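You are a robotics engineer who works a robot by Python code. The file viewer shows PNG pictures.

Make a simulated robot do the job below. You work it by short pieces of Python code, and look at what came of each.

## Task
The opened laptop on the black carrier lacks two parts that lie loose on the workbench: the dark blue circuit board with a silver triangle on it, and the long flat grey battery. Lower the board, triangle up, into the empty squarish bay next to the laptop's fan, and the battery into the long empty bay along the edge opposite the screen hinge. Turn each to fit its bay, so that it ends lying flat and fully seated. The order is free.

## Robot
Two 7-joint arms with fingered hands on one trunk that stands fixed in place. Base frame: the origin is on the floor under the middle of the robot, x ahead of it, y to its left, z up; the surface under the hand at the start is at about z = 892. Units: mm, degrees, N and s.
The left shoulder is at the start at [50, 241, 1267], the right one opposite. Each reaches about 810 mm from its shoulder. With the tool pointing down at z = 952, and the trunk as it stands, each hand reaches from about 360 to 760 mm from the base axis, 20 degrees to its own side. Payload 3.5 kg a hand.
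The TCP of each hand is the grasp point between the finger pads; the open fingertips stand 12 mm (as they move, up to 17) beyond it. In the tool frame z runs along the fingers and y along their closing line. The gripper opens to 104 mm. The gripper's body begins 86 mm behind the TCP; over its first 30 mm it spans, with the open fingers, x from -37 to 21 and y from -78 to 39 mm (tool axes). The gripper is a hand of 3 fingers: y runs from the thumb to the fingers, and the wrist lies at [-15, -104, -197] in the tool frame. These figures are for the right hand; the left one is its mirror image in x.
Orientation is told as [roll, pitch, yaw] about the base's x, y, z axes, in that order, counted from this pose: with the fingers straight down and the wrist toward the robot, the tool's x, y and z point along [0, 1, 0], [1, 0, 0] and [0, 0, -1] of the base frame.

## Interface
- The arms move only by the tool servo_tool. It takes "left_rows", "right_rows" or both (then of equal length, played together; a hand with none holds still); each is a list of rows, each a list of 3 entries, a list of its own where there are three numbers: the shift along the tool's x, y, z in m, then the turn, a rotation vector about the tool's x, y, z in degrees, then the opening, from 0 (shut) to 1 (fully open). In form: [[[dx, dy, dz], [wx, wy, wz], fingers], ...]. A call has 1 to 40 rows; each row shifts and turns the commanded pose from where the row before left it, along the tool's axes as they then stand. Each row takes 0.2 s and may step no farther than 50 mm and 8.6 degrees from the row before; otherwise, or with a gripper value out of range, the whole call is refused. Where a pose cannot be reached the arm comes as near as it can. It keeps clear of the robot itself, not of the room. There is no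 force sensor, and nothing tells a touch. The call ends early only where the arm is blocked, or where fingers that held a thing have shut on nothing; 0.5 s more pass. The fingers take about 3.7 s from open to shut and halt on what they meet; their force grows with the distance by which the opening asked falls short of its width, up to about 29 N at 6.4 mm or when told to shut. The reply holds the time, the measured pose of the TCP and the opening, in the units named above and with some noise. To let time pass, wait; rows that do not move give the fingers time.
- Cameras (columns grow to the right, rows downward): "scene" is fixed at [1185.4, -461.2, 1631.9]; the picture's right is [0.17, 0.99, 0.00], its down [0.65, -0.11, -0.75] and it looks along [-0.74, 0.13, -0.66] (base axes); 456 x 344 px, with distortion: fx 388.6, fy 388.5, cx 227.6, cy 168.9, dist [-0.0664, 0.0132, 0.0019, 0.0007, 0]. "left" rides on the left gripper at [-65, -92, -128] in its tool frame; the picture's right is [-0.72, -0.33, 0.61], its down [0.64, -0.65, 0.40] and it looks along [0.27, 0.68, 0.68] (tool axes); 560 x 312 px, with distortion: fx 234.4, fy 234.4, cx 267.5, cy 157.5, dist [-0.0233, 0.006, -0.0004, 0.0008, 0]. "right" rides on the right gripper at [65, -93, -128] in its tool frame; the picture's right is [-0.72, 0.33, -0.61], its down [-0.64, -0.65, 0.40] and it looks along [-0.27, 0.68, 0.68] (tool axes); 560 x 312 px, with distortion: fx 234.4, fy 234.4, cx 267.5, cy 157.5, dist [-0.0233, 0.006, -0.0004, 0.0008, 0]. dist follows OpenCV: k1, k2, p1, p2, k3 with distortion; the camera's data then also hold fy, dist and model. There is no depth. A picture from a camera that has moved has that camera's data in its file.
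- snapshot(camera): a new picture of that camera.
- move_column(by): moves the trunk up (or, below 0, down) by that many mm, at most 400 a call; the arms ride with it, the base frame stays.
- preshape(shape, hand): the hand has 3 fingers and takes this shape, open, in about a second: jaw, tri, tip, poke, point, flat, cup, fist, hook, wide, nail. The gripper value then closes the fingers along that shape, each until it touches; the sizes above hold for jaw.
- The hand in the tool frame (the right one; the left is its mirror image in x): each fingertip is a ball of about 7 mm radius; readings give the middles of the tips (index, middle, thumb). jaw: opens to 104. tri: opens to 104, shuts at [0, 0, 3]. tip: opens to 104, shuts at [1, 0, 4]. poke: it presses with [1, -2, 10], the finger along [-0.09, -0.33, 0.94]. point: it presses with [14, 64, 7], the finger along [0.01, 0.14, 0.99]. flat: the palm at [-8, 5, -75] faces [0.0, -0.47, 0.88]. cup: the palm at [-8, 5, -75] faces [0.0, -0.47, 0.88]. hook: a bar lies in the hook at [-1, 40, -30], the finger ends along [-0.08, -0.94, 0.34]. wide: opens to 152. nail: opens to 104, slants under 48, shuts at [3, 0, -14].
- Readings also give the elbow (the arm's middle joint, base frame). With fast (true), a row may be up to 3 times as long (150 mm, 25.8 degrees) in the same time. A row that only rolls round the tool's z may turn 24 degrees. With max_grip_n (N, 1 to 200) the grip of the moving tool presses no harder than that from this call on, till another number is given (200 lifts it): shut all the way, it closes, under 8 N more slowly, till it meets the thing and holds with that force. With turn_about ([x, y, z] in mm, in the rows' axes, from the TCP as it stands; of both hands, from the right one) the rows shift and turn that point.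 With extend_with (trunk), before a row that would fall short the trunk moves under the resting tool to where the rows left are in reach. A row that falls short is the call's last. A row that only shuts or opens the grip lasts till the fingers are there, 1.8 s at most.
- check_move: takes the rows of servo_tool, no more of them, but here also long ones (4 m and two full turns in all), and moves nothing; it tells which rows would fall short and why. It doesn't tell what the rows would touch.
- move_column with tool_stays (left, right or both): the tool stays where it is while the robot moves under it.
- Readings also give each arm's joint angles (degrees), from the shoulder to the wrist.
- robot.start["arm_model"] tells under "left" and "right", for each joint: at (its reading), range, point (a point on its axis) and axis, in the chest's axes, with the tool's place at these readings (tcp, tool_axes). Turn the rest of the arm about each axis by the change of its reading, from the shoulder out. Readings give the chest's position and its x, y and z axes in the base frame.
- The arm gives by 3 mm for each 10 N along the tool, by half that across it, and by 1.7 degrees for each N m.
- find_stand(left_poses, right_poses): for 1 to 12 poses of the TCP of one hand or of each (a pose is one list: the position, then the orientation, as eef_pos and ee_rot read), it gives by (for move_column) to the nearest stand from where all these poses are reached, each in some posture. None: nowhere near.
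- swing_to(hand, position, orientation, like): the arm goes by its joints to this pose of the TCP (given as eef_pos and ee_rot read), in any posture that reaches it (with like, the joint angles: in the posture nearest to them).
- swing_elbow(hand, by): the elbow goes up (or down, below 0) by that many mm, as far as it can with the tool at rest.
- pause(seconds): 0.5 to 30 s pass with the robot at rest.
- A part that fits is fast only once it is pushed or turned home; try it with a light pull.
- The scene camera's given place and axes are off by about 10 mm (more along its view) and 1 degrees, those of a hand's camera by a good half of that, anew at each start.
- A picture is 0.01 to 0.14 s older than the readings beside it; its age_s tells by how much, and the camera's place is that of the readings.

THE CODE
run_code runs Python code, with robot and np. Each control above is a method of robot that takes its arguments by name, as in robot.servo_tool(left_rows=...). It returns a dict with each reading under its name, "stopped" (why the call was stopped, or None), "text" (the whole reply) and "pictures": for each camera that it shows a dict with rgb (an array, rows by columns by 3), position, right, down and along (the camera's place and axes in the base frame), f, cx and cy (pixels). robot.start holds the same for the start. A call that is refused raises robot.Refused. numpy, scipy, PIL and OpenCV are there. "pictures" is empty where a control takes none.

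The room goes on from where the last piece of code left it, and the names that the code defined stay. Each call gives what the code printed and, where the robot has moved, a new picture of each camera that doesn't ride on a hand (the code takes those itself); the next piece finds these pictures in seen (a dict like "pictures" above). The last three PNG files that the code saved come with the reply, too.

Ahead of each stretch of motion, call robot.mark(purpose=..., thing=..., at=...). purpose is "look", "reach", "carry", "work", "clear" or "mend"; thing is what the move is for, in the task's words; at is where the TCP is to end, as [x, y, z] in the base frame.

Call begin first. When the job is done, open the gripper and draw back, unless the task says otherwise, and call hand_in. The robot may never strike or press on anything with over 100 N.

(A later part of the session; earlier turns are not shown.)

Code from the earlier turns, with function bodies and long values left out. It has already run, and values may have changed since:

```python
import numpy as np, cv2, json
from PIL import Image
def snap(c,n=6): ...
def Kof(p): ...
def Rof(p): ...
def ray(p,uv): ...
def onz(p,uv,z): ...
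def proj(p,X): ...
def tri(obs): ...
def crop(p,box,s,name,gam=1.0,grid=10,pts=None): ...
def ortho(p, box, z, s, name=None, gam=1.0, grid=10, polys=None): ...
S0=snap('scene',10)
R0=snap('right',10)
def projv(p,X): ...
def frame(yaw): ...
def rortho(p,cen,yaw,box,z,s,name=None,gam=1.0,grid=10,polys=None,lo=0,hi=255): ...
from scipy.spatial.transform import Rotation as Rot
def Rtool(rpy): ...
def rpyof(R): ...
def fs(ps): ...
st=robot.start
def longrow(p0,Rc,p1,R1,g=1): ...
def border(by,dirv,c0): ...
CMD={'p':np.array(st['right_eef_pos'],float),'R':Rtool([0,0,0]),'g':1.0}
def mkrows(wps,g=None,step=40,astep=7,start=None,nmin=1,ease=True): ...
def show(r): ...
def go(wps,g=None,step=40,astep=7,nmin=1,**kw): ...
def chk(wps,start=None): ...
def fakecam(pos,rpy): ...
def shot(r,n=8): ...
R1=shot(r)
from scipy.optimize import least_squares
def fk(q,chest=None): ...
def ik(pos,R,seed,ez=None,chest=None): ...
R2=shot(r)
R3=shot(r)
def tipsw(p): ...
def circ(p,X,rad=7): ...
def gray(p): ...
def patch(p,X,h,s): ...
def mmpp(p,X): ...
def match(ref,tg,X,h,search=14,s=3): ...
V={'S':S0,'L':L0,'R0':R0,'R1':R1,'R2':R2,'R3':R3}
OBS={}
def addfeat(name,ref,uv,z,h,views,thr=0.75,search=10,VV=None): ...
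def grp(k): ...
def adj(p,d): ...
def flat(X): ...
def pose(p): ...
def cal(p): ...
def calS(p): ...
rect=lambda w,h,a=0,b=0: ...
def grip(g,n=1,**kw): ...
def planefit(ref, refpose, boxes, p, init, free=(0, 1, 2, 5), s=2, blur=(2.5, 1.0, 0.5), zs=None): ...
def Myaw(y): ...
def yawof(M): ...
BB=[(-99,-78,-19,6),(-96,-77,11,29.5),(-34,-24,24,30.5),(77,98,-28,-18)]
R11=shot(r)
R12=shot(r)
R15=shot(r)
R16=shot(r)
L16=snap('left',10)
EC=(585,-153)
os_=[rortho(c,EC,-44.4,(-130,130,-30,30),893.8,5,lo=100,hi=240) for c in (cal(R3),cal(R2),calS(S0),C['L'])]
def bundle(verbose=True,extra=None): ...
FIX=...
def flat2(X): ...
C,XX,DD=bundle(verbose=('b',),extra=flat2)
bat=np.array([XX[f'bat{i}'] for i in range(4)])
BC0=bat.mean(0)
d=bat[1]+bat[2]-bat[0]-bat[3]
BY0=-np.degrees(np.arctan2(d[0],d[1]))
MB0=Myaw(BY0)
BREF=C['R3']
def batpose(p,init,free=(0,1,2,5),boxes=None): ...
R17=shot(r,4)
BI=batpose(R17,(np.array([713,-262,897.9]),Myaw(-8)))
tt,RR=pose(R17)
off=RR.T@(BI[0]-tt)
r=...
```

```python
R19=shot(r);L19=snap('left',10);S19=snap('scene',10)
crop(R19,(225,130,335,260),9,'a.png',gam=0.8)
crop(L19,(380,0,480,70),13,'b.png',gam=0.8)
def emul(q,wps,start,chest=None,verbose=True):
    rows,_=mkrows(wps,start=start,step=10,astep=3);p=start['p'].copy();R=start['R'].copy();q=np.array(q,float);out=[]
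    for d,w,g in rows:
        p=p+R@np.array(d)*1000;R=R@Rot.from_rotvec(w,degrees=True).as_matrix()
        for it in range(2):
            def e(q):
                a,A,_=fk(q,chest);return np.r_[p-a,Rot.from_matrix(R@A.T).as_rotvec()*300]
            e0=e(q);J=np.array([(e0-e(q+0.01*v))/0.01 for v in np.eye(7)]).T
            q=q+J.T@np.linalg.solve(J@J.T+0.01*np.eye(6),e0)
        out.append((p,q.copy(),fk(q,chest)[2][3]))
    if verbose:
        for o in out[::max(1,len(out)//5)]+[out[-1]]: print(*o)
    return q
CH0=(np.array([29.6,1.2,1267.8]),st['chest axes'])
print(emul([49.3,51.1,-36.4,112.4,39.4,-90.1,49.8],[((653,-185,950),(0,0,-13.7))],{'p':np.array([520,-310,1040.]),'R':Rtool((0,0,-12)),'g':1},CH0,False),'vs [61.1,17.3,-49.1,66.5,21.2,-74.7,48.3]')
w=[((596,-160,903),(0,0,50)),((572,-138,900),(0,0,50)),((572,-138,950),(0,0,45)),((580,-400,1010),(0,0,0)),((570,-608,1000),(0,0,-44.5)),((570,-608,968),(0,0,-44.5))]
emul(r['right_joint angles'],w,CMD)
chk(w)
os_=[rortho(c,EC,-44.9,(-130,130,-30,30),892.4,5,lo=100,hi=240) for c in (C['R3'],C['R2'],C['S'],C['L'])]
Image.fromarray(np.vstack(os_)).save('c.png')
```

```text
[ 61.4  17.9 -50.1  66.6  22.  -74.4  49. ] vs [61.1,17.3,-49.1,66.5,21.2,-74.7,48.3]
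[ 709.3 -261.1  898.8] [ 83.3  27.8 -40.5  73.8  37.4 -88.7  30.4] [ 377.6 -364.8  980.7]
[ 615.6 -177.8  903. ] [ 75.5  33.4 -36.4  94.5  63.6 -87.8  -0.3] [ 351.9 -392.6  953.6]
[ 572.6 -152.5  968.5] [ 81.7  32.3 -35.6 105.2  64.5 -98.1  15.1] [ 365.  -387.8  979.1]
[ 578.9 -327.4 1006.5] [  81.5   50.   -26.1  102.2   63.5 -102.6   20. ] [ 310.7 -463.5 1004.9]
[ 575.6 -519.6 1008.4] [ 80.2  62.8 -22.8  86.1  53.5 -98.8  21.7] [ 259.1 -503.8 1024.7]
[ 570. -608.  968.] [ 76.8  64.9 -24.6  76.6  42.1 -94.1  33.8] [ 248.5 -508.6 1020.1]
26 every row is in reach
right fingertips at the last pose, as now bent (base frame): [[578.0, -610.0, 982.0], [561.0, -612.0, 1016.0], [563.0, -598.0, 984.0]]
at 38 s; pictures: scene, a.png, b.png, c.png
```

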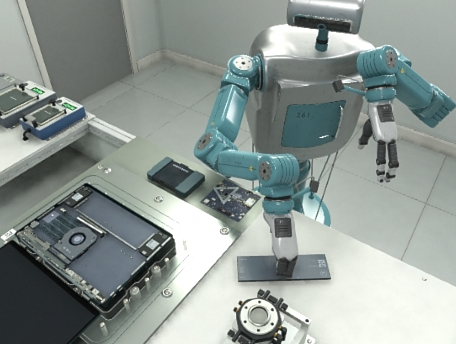

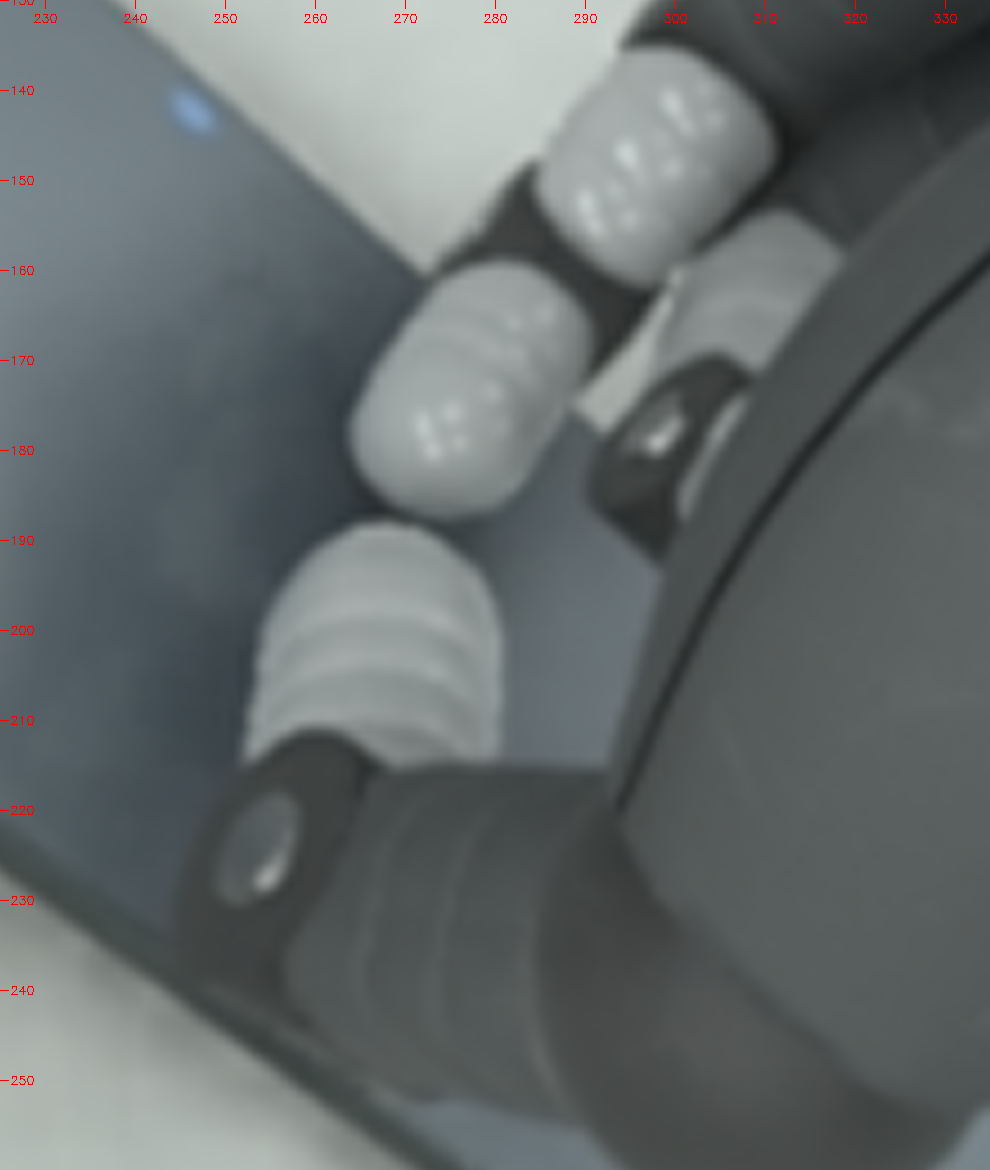

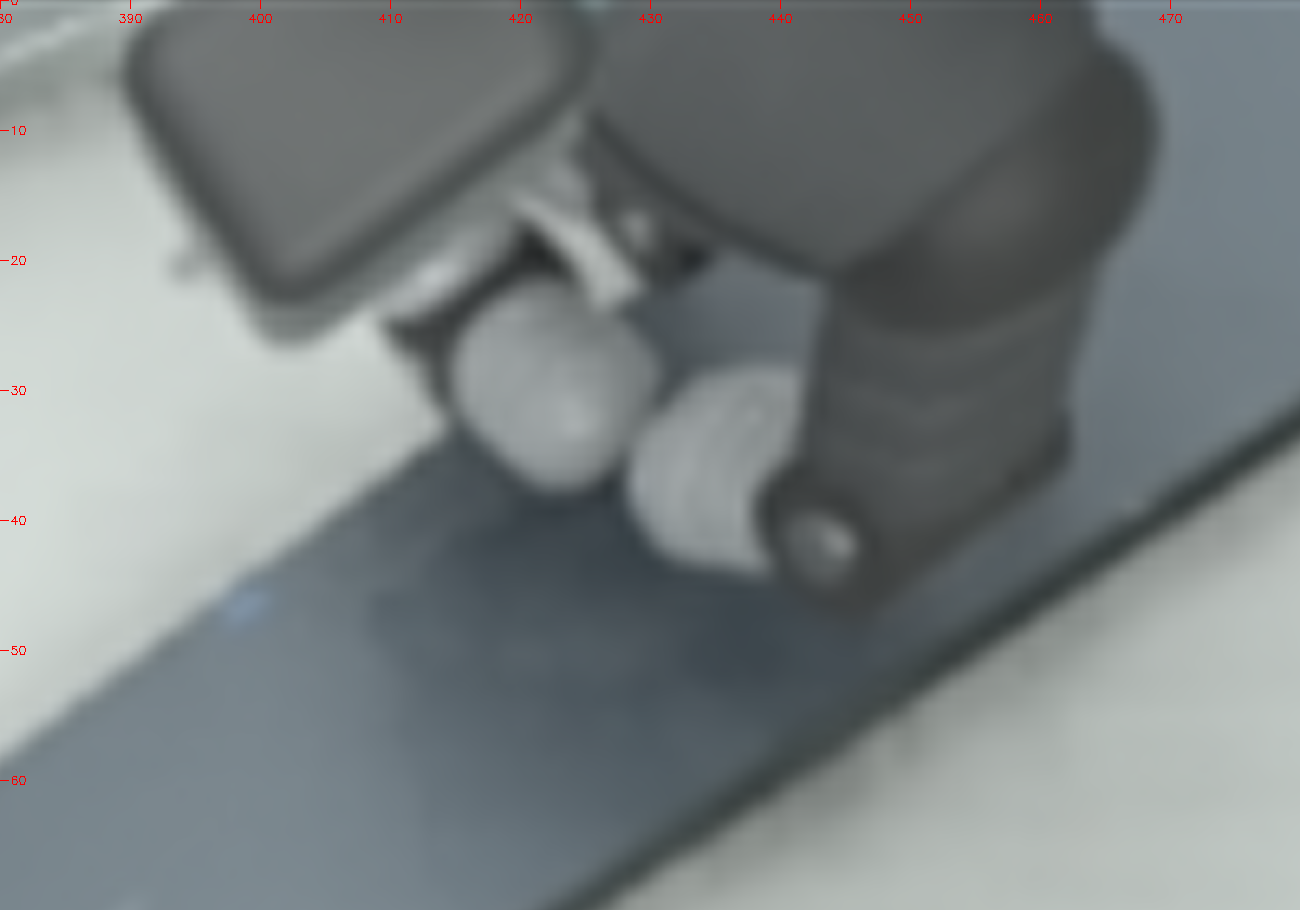

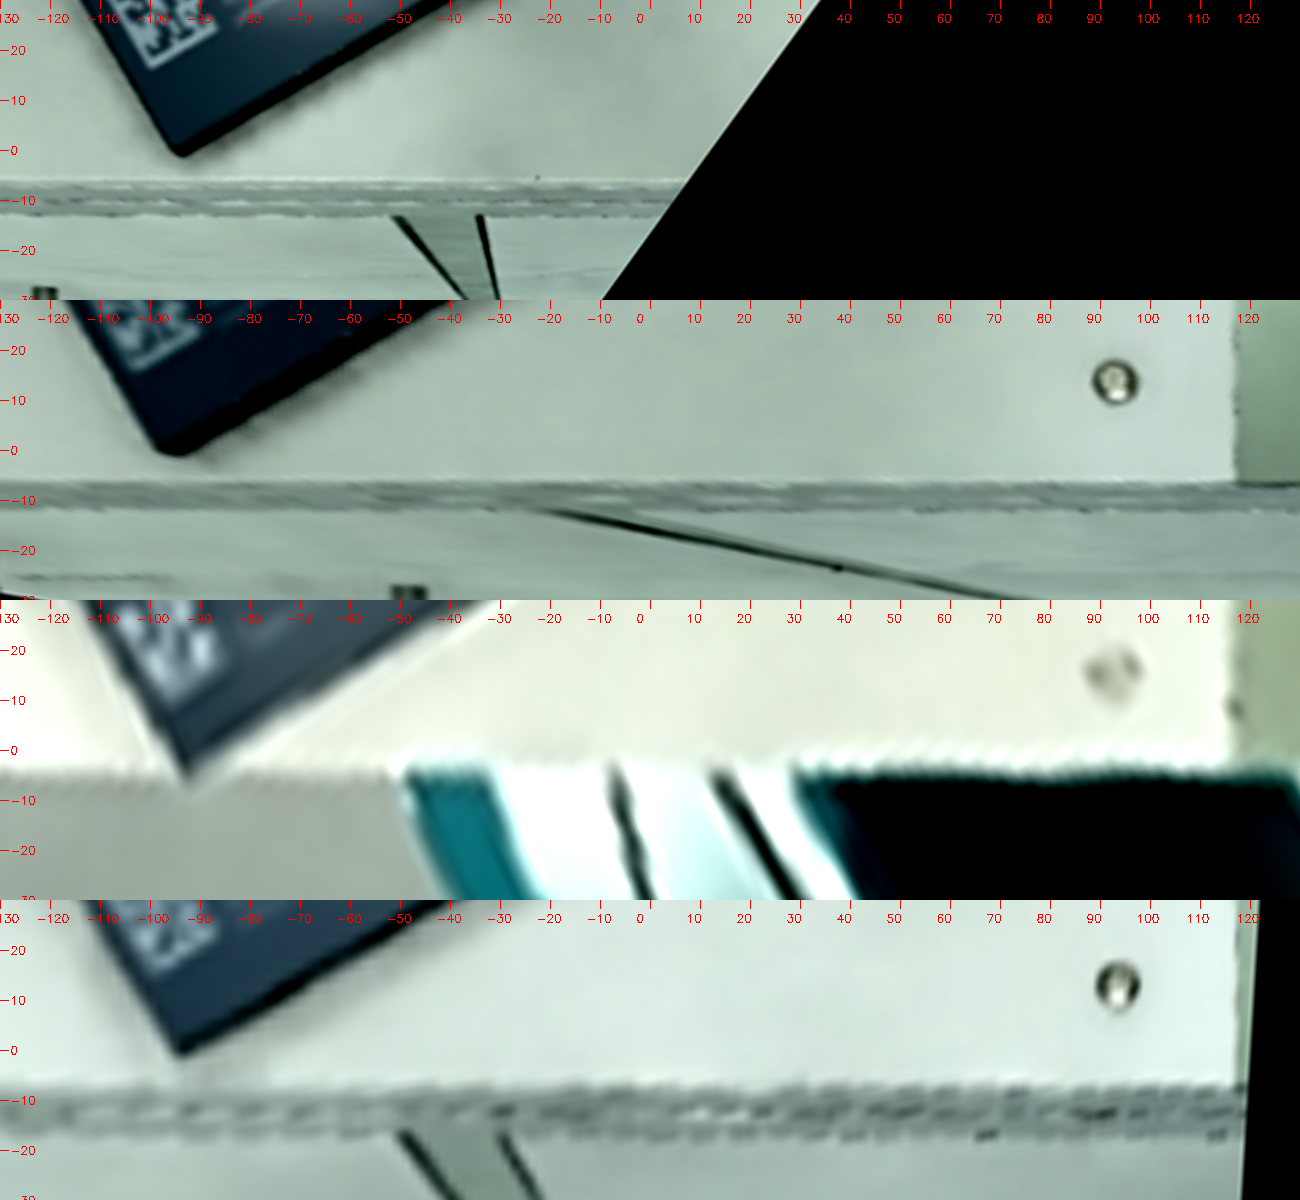

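```python
robot.mark(purpose='mend',thing='the long flat grey battery',at=[711,-275,904])
r=go([((710.5,-274.7,919),(0,0.2,-8.0))],g=0.5,step=8)
r=robot.preshape(shape='jaw',hand='right');CMD['g']=1.0
r=robot.swing_elbow(hand='right',by=55);show(r)
R20=shot(r,4);BI=batpose(R20,(np.array([713,-262.7,897.9]),Myaw(-8)))
emul(r['right_joint angles'],w,CMD)
```

```text
t 39.3 stopped None | pos [710.3, -273.7, 919.1] rot [0.1, 0.3, -7.8] w 51.2 
 tips [[0.0, 32.9, -10.7], [-9.1, -3.6, -46.6], [-1.0, -34.2, -12.0]] 
 q [84.8, 29.0, -39.6, 74.4, 37.1, -89.5, 30.4] elbow [379.0, -371.4, 990.0] chest [95.0, -0.2, 1068.5]
 cmd [ 710.5 -274.7  919. ] [ 0.   0.2 -8. ]
t 41.6 stopped None | pos [710.1, -273.8, 919.2] rot [0.0, 0.3, -8.0] w 103.3 
 tips [[6.0, 58.3, 3.4], [-11.1, 58.4, 4.0], [-0.3, -58.9, 2.1]] 
 q [99.4, 37.8, -68.6, 74.5, 56.1, -78.0, 41.5] elbow [369.5, -404.6, 1045.1] chest [95.8, 0.2, 1067.8]
battery [ 713.4 -262.8  899. ] yaw -8.09 tilt a,b [0.0, 0.0] in tool [12.08, -0.65, 21.23] [1.0, 0.98, 0.98, 0.99]
[ 708.1 -272.1  918.6] [ 98.9  38.4 -68.5  75.7  56.5 -77.5  40.9] [ 366.6 -406.9 1045.8]
[ 615.5 -178.6  905.6] [ 92.8  44.8 -64.7  94.8  78.6 -70.2   5.8] [ 343.5 -434.6 1025.2]
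[ 572.6 -152.6  968.6] [ 99.9  44.7 -63.1 105.2  78.6 -78.9  21.5] [ 346.5 -434.6 1054.6]
[ 578.9 -327.5 1006.5] [102.9  62.9 -59.6 102.2  77.8 -84.9  26.2] [ 273.7 -497.9 1071.3]
[ 575.6 -519.7 1008.4] [103.7  73.  -60.1  86.1  68.3 -86.3  28.7] [ 226.4 -521.8 1074.6]
[ 570. -608.  968.] [100.5  73.7 -63.2  76.6  57.5 -84.2  42.2] [ 223.8 -523.  1067.2]
at 42 s; pictures: scene
```

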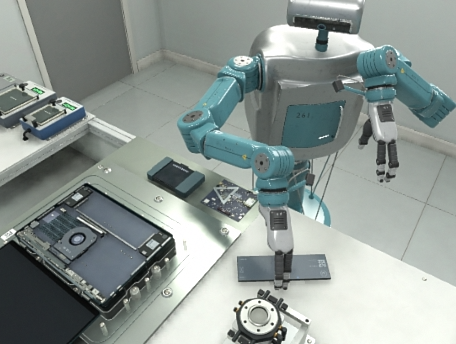

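```python
r=go([((710.2,-274.7,903.3),(0,0.2,-8.05))],g=0.7,nmin=6)
robot.mark(purpose='work',thing='the long flat grey battery',at=[591,-165,903])
r=grip(0.555,max_grip_n=10)
r=go([((612.6,-186.1,903.3),(0,0.2,50))],step=11,astep=5)
R21=shot(r);BI=batpose(R21,(np.array([603.4,-178.4,897.9]),Myaw(50)))
crop(R21,(0,0,560,312),3,'a.png',grid=20)
```

```text
t 43.1 stopped None | pos [710.9, -274.2, 904.0] rot [0.0, 0.3, -8.0] w 73.4 
 tips [[6.7, 43.5, 4.2], [-10.2, 42.8, 3.9], [-0.3, -44.6, 2.3]] 
 q [97.6, 38.2, -68.7, 75.1, 55.2, -76.6, 42.1] elbow [366.1, -406.5, 1036.8] chest [95.9, 0.2, 1067.7]
 cmd [ 710.2 -274.7  903.3] [ 0.   0.2 -8. ]
t 44.2 stopped None | pos [710.7, -274.4, 904.3] rot [0.0, 0.3, -8.0] w 60.6 
 tips [[6.2, 36.9, 3.6], [-10.7, 36.6, 4.4], [0.0, -37.6, 2.7]] 
 q [97.6, 38.2, -68.7, 75.1, 55.2, -76.7, 42.1] elbow [366.1, -406.5, 1036.8] chest [95.9, 0.3, 1067.8]
t 47.3 stopped None | pos [614.9, -186.2, 908.4] rot [-0.3, 0.1, 50.0] w 51.4 
 tips [[5.6, 33.2, 4.3], [-11.1, 33.0, 3.8], [-0.7, -33.5, 2.6]] 
 q [92.1, 44.7, -62.5, 91.0, 85.0, -71.3, -7.6] elbow [342.4, -432.4, 1020.6] chest [94.3, -0.9, 1067.7]
 cmd [ 612.6 -186.1  903.3] [ 0.   0.2 50. ]
battery [ 592.  -179.9  912.4] yaw 54.39 tilt a,b [0.0, 0.0] in tool [21.36, -10.7, -4.24] [0.23, 0.06, 0.07, 0.24]
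at 47 s; pictures: scene, a.png
```

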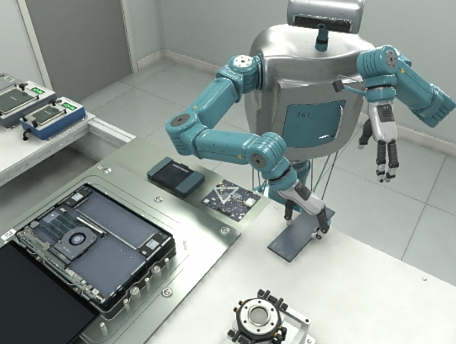

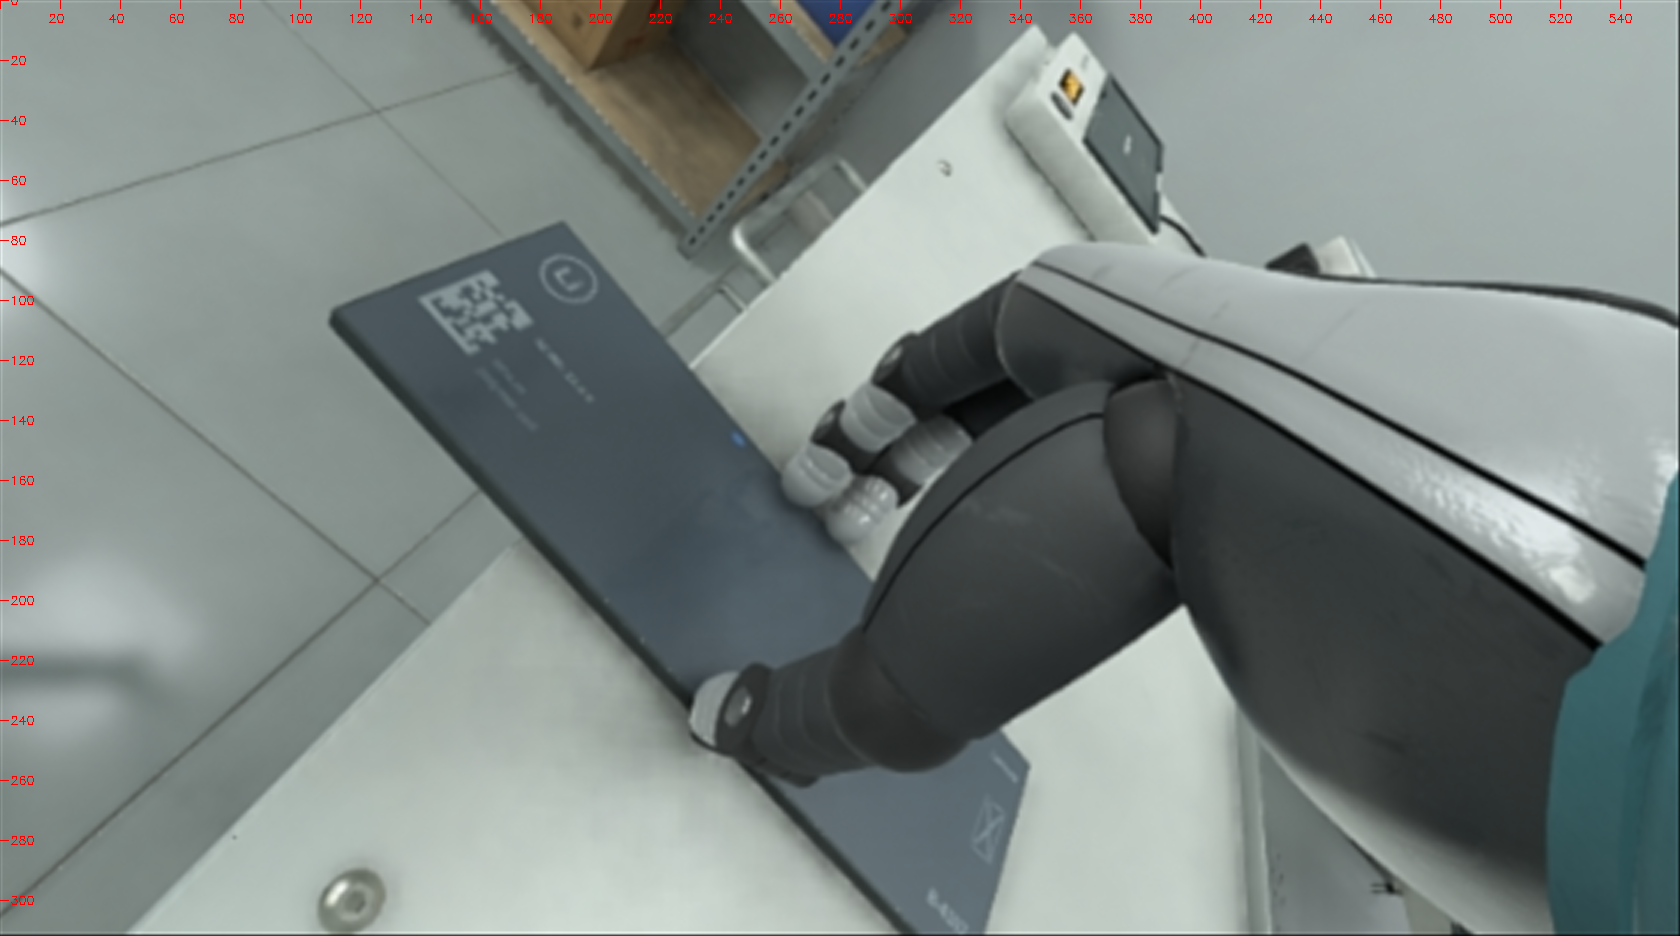

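```python
c=cal(R21);cs=onz(c,[(110.5,103.5),(188,74),(343,255)],897.9);print(cs)
cen=(cs[0]+cs[2])/2;d=cs[1]-cs[2];yw=-np.degrees(np.arctan2(d[0],d[1]))
BB2=BB[:3]+[(77,88,-28,-18)]
BI=batpose(R21,(cen,Myaw(yw)),boxes=BB2)
def inframe(X,cen,yaw):
    ea,eb=frame(yaw);X=np.array(X,float).reshape(-1,3)-np.array([cen[0],cen[1],0]);return np.c_[X@ea,X@eb]
def batc(BI): return BI[0]+np.array([(*q,0) for q in rect(201.7,63.8)])@BI[1].T
print('COM in edge frame',inframe(BI[0],EC,-44.9),'tips',inframe(tipsw(R21),EC,-44.9))
rortho(c,EC,-44.9,(-130,130,-90,150),892.4,5,'a.png',polys=[inframe(batc(BI),EC,-44.9),[(-130,-5.5),(130,-5.5)]]);
```

```text
[[ 524.6 -124.7  897.9]
 [ 575.1  -84.2  897.9]
 [ 700.6 -242.   897.9]]
battery [ 612.7 -182.9  898.4] yaw 38.81 tilt a,b [0.0, 0.0] in tool [3.65, 0.29, 9.92] [1.0, 0.99, 0.96, 0.98]
COM in edge frame [[ 1.6 40.7]] tips [[-31.   35.8]
 [-32.2  52.5]
 [ 34.9  47.9]]
at 47 s; pictures: a.png
```

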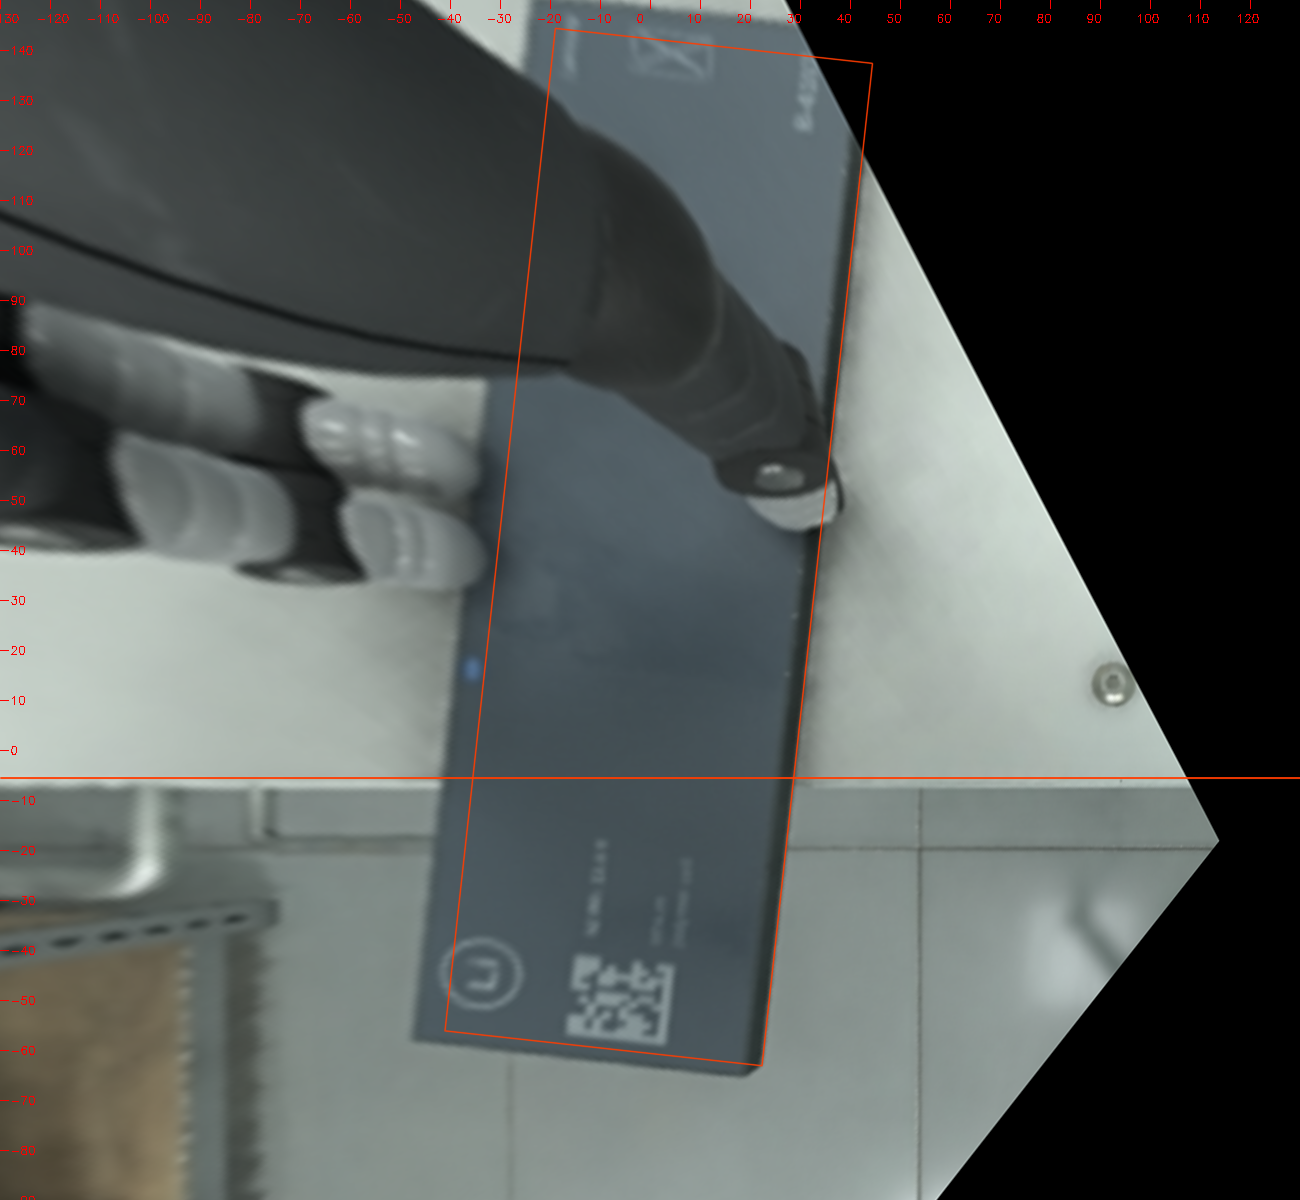

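```python
eaT,ebT=frame(-44.9)
r=go([(CMD['p']-22*ebT,(0,0.2,52))],step=5,max_grip_n=4)
R22=shot(r)
def batsearch(p,cen,yws,boxes,ds=(0,)):
    best=None
    for y in yws:
        for dd in ds:
            t,M,sc=planefit(BREF,(BC0,MB0),boxes,cal(p),(cen+dd,Myaw(y)),(0,1,5),s=1,blur=(3,1.5))
            if best is None or sum(sc)>best[0]: best=(sum(sc),t,M)
    return batpose(p,best[1:],boxes=boxes)
BI=batsearch(R22,BI[0]-21*ebT,[40,44,48,52],BB2)
print('COM in edge frame',inframe(BI[0],EC,-44.9),'tips',inframe(tipsw(R22),EC,-44.9))
rortho(cal(R22),EC,-44.9,(-130,130,-110,130),892.4,5,'a.png',polys=[inframe(batc(BI),EC,-44.9),[(-130,-7),(130,-7)]]);
```

```text
t 49.0 stopped None | pos [597.6, -171.9, 908.2] rot [-0.1, -0.2, 51.9] w 51.7 
 tips [[4.9, 31.4, 3.1], [-11.0, 32.1, 4.0], [-0.7, -33.2, 3.2]] 
 q [91.4, 45.1, -62.3, 95.4, 84.9, -71.2, -5.5] elbow [340.8, -435.7, 1021.6] chest [94.1, -1.0, 1067.7]
 cmd [ 597.  -170.6  903.3] [ 0.   0.2 52. ]
battery [ 595.5 -169.2  898.8] yaw 40.37 tilt a,b [0.0, 0.0] in tool [2.9, -0.38, 9.72] [0.99, 0.98, 0.96, 0.98]
COM in edge frame [[ 4.  18.9]] tips [[-27.2  13.1]
 [-29.8  28.8]
 [ 36.2  26.4]]
at 49 s; pictures: scene, a.png
```

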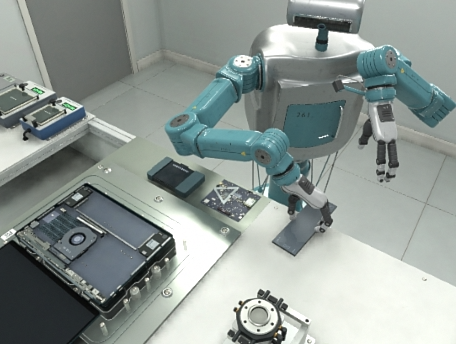

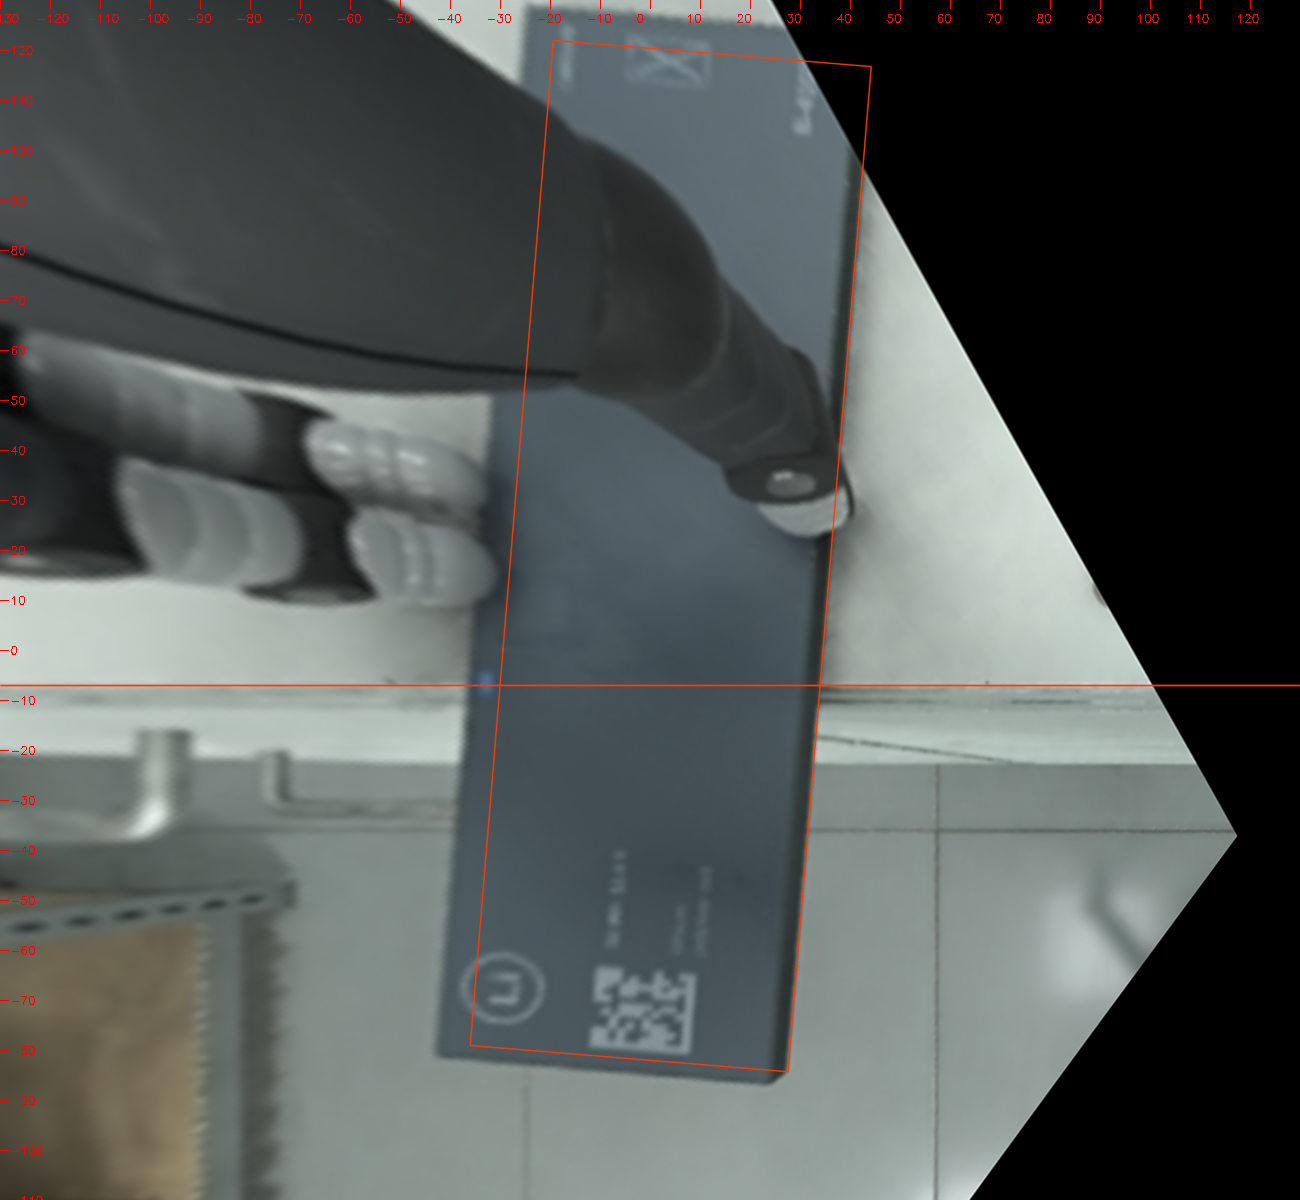

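```python
r=go([(CMD['p']-20*ebT,(0,0.2,63.5))],step=4,astep=2.5)
R23=shot(r)
BI=batsearch(R23,BI[0]-19.5*ebT,[46,49,52],BB2)
print('COM in edge frame',inframe(BI[0],EC,-44.9),'tips',inframe(tipsw(R23),EC,-44.9))
rortho(cal(R23),EC,-44.9,(-130,130,-120,120),892.4,5,'a.png',polys=[inframe(batc(BI),EC,-44.9),[(-130,-7),(130,-7)]]);
```

```text
t 50.7 stopped None | pos [585.7, -157.5, 908.7] rot [-0.2, -0.1, 63.6] w 51.5 
 tips [[4.9, 31.4, 3.1], [-11.0, 32.1, 4.0], [-1.0, -35.2, 3.2]] 
 q [92.1, 43.5, -62.7, 93.5, 91.8, -72.9, -17.3] elbow [350.0, -431.2, 1019.7] chest [94.3, -1.0, 1067.3]
 cmd [ 582.8 -156.5  903.3] [ 0.   0.2 63.5]
battery [ 582.3 -156.6  897.5] yaw 49.64 tilt a,b [0.0, 0.0] in tool [1.94, -1.08, 10.02] [1.0, 0.98, 0.96, 0.88]
COM in edge frame [[4.5 0.6]] tips [[-25.3 -12.6]
 [-31.1   2.3]
 [ 35.9  14.3]]
at 51 s; pictures: scene, a.png
```

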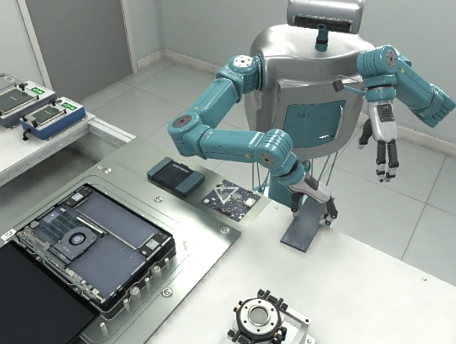

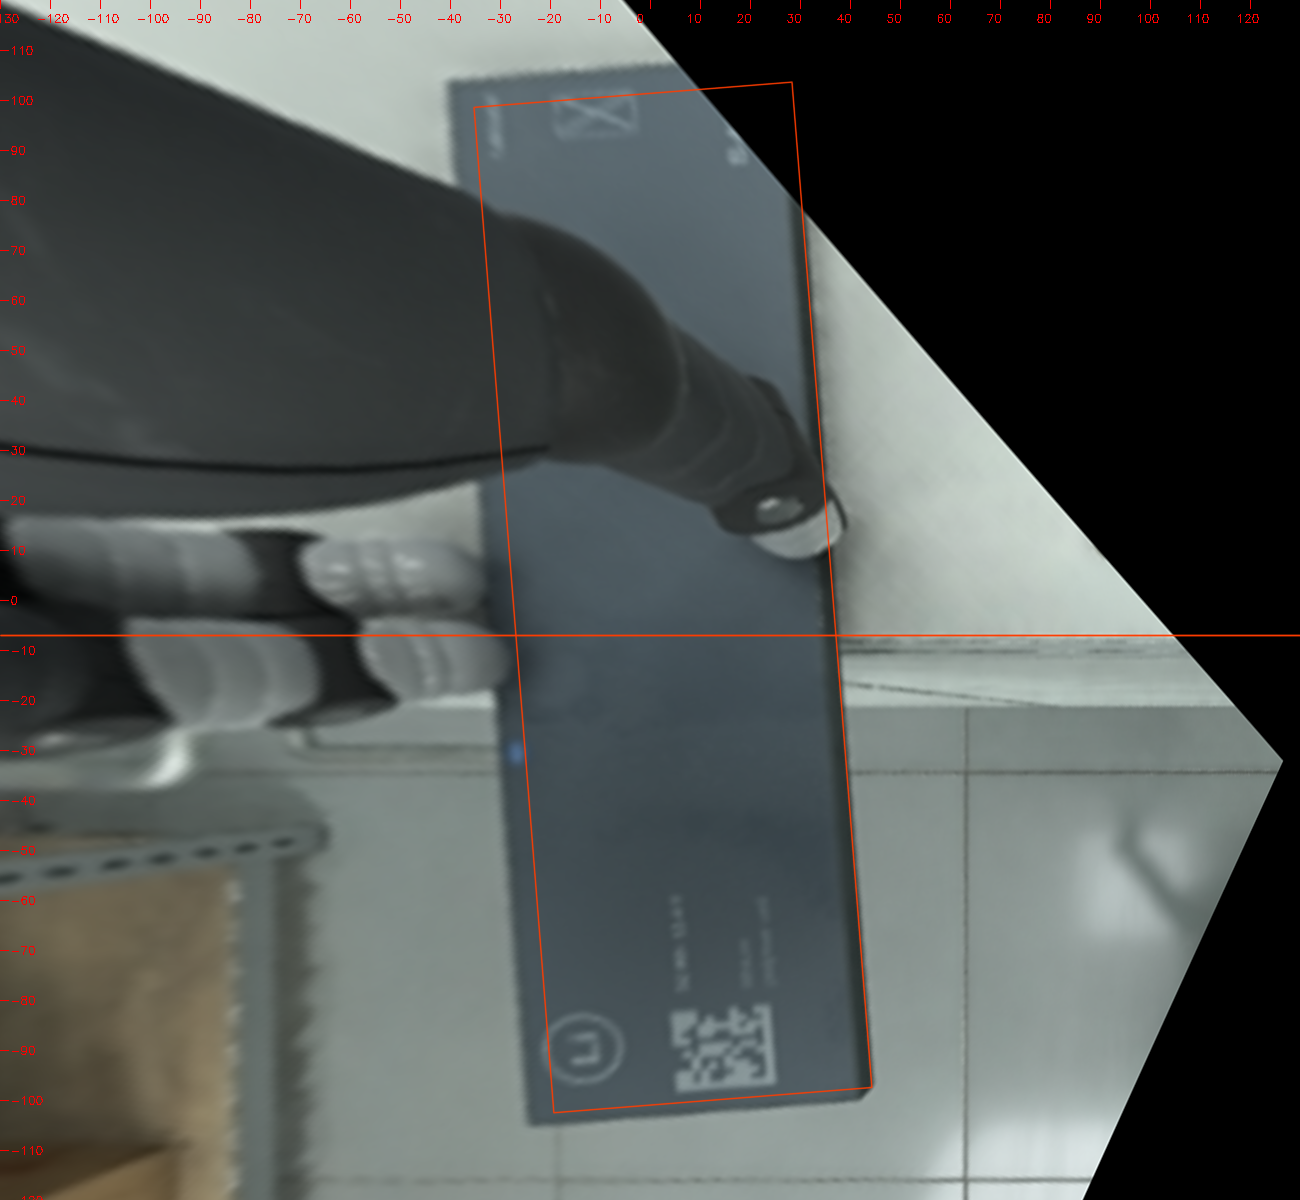

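```python
robot.mark(purpose='reach',thing='the long flat grey battery',at=[567,-143,901])
p=CMD['p']+0.8*ebT
r=go([((p[0],p[1],906.7),(0,-5,62.5)),((p[0],p[1],913),(0,-4,62.5))],step=2.5,astep=2)
R24=shot(r)
BB3=BB[:3]+[(86,98,-6,12)]
BI=batpose(R24,BI,boxes=BB[:3])
print('COM in edge frame',inframe(BI[0],EC,-44.9),'tips',inframe(tipsw(R24),EC,-44.9))
rortho(cal(R24),EC,-44.9,(-130,130,-120,120),892.4,5,'a.png',polys=[inframe(batc(BI),EC,-44.9),[(-130,-7),(130,-7)]]);
```

```text
t 52.5 stopped None | pos [585.7, -157.3, 914.2] rot [-0.2, -4.4, 62.6] w 57.7 
 tips [[6.6, 36.2, 4.2], [-10.7, 36.3, 4.2], [-0.1, -36.9, 3.6]] 
 q [90.0, 45.8, -60.6, 95.9, 92.5, -69.3, -16.9] elbow [339.4, -442.4, 1012.8] chest [94.6, -1.0, 1067.3]
 cmd [ 583.4 -157.   913. ] [-0.  -4.  62.5]
battery [ 582.4 -156.3  897.2] yaw 49.82 tilt a,b [0.0, 0.0] in tool [1.96, -2.71, 16.24] [1.0, 0.98, 0.95]
COM in edge frame [[4.2 0.5]] tips [[-30.5 -15.4]
 [-35.8   1.1]
 [ 37.   13. ]]
at 52 s; pictures: scene, a.png
```

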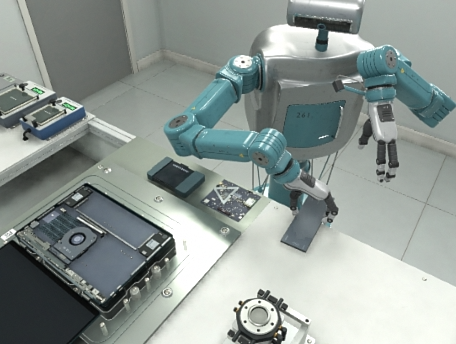

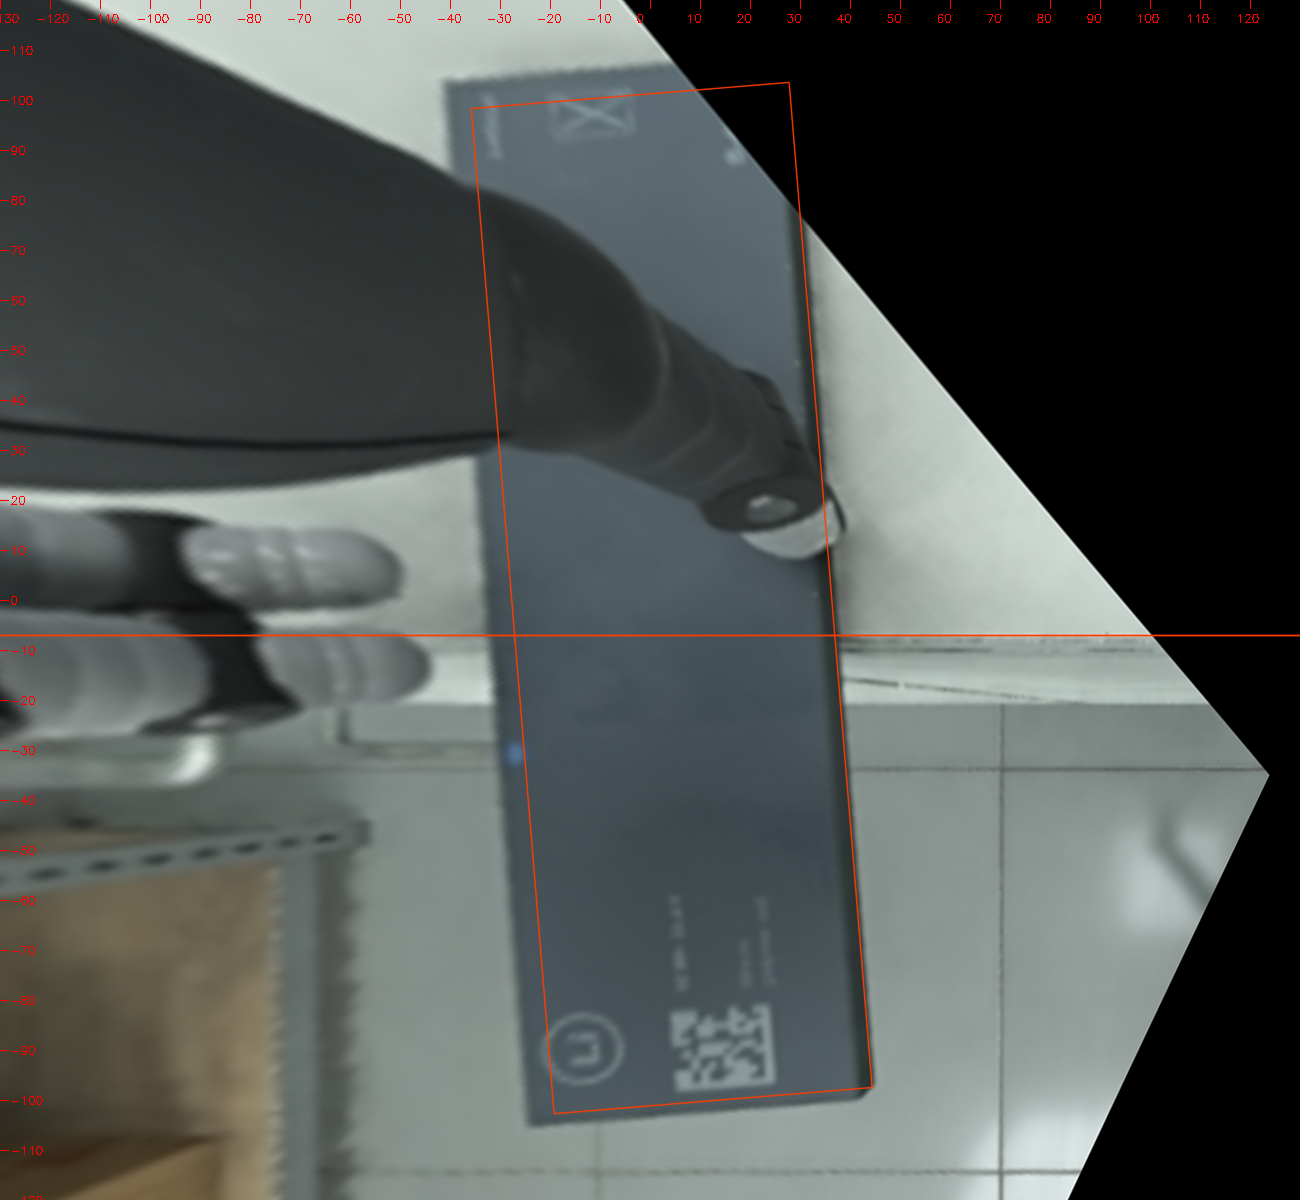

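```python
r=go([((565,-143,912),(0,0.3,50.5)),((563.8,-141.9,906),(0,0.6,49.8)),((563.8,-141.9,899.7),(0,0.6,49.8))],g=0.73,step=6,astep=3)
R25=shot(r)
BB4=BB[:3]+[(86,98,18,29)]
BI=batpose(R25,BI,boxes=BB[:3])
print('COM in edge frame',inframe(BI[0],EC,-44.9),'tips',inframe(tipsw(R25),EC,-44.9))
crop(R25,(60,60,400,312),4,'a.png',grid=20)
```

```text
t 54.4 stopped None | pos [564.3, -142.0, 900.9] rot [0.0, 0.8, 49.9] w 74.3 
 tips [[6.8, 45.3, 3.8], [-10.8, 44.6, 4.2], [0.0, -46.0, 2.7]] 
 q [91.4, 45.4, -64.7, 105.3, 79.9, -71.3, 7.1] elbow [343.9, -434.2, 1018.5] chest [94.6, -1.0, 1067.3]
 cmd [ 563.8 -141.9  899.7] [-0.   0.6 49.8]
battery [ 583.5 -156.8  897.6] yaw 49.8 tilt a,b [0.0, 0.0] in tool [-23.46, -0.65, 2.51] [0.99, 0.99, 0.98]
COM in edge frame [[3.8 1.6]] tips [[-39.5 -32.4]
 [-40.2 -14.8]
 [ 50.9 -18. ]]
at 54 s; pictures: scene, a.png
```

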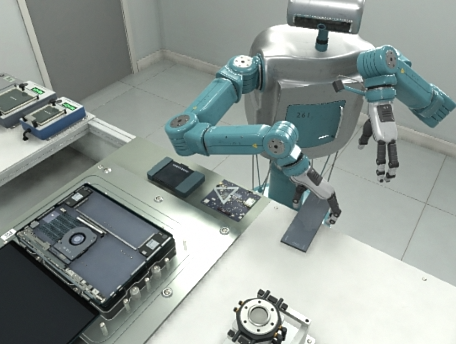

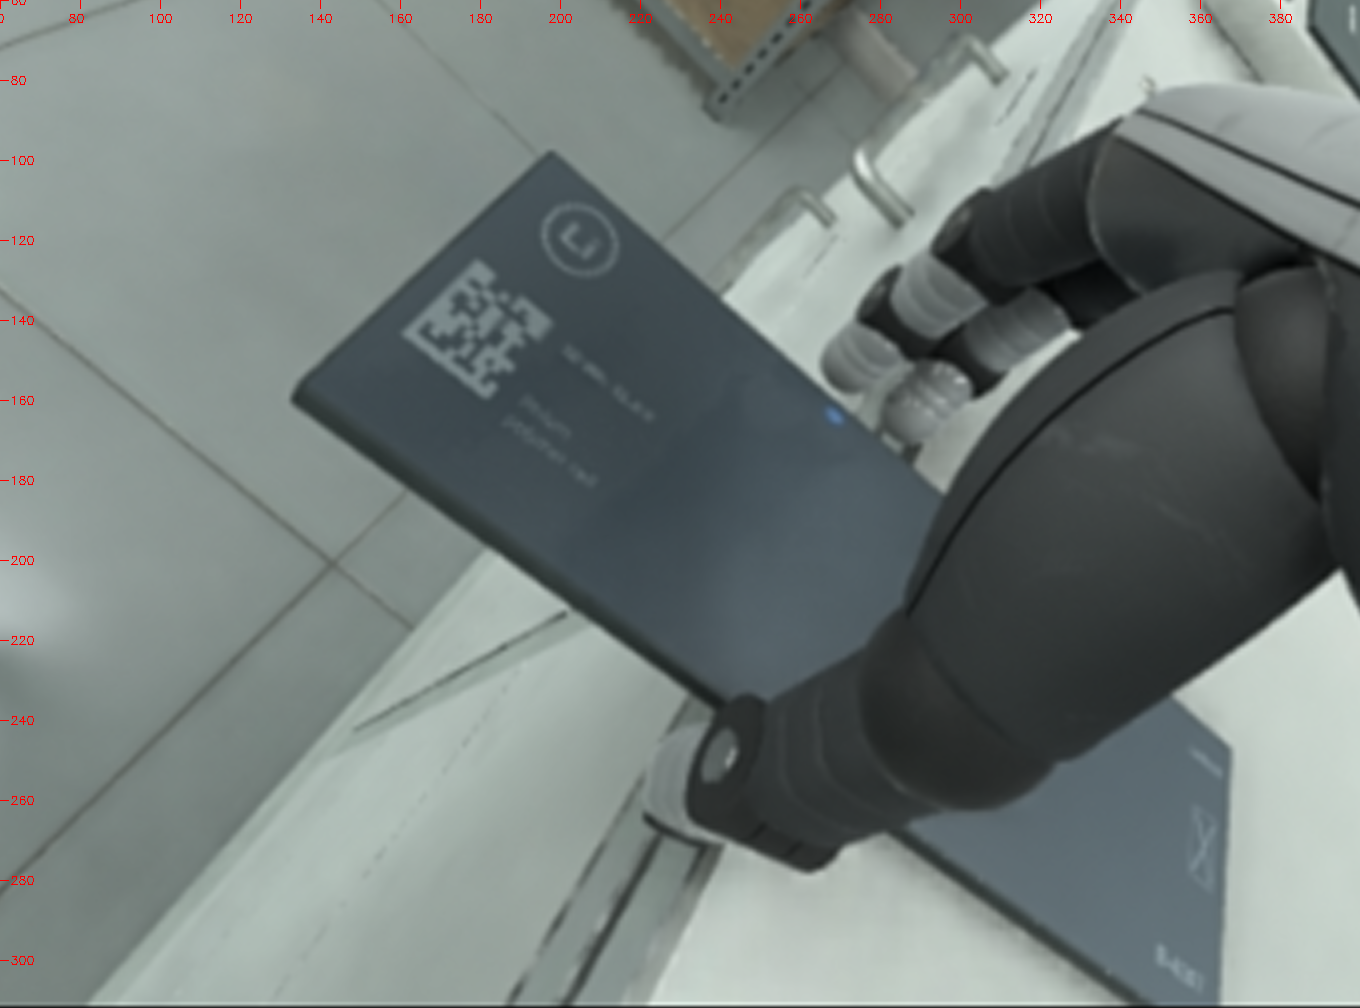

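```python
r=grip(0.0,max_grip_n=24)
R26=shot(r,5)
BB5=BB[:2]+[(77,98,-28,-18)]
BI=batpose(R26,BI,boxes=BB5,free=range(6))
if 59<r['right_gripper_width']<67:
    robot.mark(purpose='carry',thing='the long flat grey battery',at=[574,-608,968])
    p=CMD['p']
    r=go([(p+[0,0,7],(0,0.6,49.8)),(p+[0,0,11]+22*ebT,(0,0.6,49.8))],step=4.5)
    R27=shot(r,5)
    BI=batpose(R27,(BI[0]+[0,0,10.5]+22*ebT,BI[1]),boxes=BB5,free=range(6))
    crop(R27,(60,60,400,312),4,'a.png',grid=20)
```

```text
t 55.8 stopped None | pos [564.5, -142.3, 901.0] rot [-0.1, 0.7, 49.8] w 57.2 
 tips [[6.5, 36.1, 4.5], [-11.5, 37.1, 3.6], [-0.1, -36.7, 2.1]] 
 q [91.4, 45.4, -64.6, 105.3, 79.9, -71.2, 7.0] elbow [343.9, -434.2, 1018.5] chest [94.6, -1.0, 1067.3]
battery [ 583.9 -156.4  897.8] yaw 49.43 tilt a,b [0.24, 0.19] in tool [-23.05, 0.0, 2.42] [0.99, 0.98, 0.99]
at 56 s; pictures: scene
```

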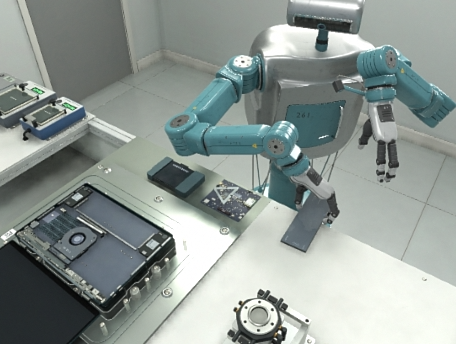

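```python
robot.mark(purpose='carry',thing='the long flat grey battery',at=[574,-608,968])
p=CMD['p']
r=go([(p+[0,0,7],(0,0.6,49.8)),(p+[0,0,11]+22*ebT,(0,0.6,49.8))],step=4.5)
R27=shot(r,5)
BI=batpose(R27,(BI[0]+[0,0,10.5]+22*ebT,BI[1]),boxes=BB5,free=range(6))
crop(R27,(60,60,400,312),4,'a.png',grid=20)
crop(R26,(215,130,315,280),8,'c.png',gam=0.8,pts=np.vstack([circ(cal(R26),X,6.7)[::2] for X in tipsw(R26)]))
```

```text
t 57.7 stopped None | pos [580.0, -157.4, 913.3] rot [0.0, 0.7, 49.8] w 56.4 
 tips [[6.6, 35.6, 4.0], [-11.5, 37.1, 3.6], [0.6, -38.3, 3.2]] 
 q [92.6, 45.4, -63.3, 100.8, 82.6, -72.6, 2.5] elbow [341.9, -436.1, 1029.1] chest [94.7, -1.1, 1067.3]
 cmd [ 579.4 -157.4  910.7] [-0.   0.6 49.8]
battery [ 597.8 -172.   908.3] yaw 49.78 tilt a,b [-3.75, 0.26] in tool [-22.94, -0.17, 4.26] [0.99, 0.98, 0.99]
at 58 s; pictures: scene, a.png, c.png
```

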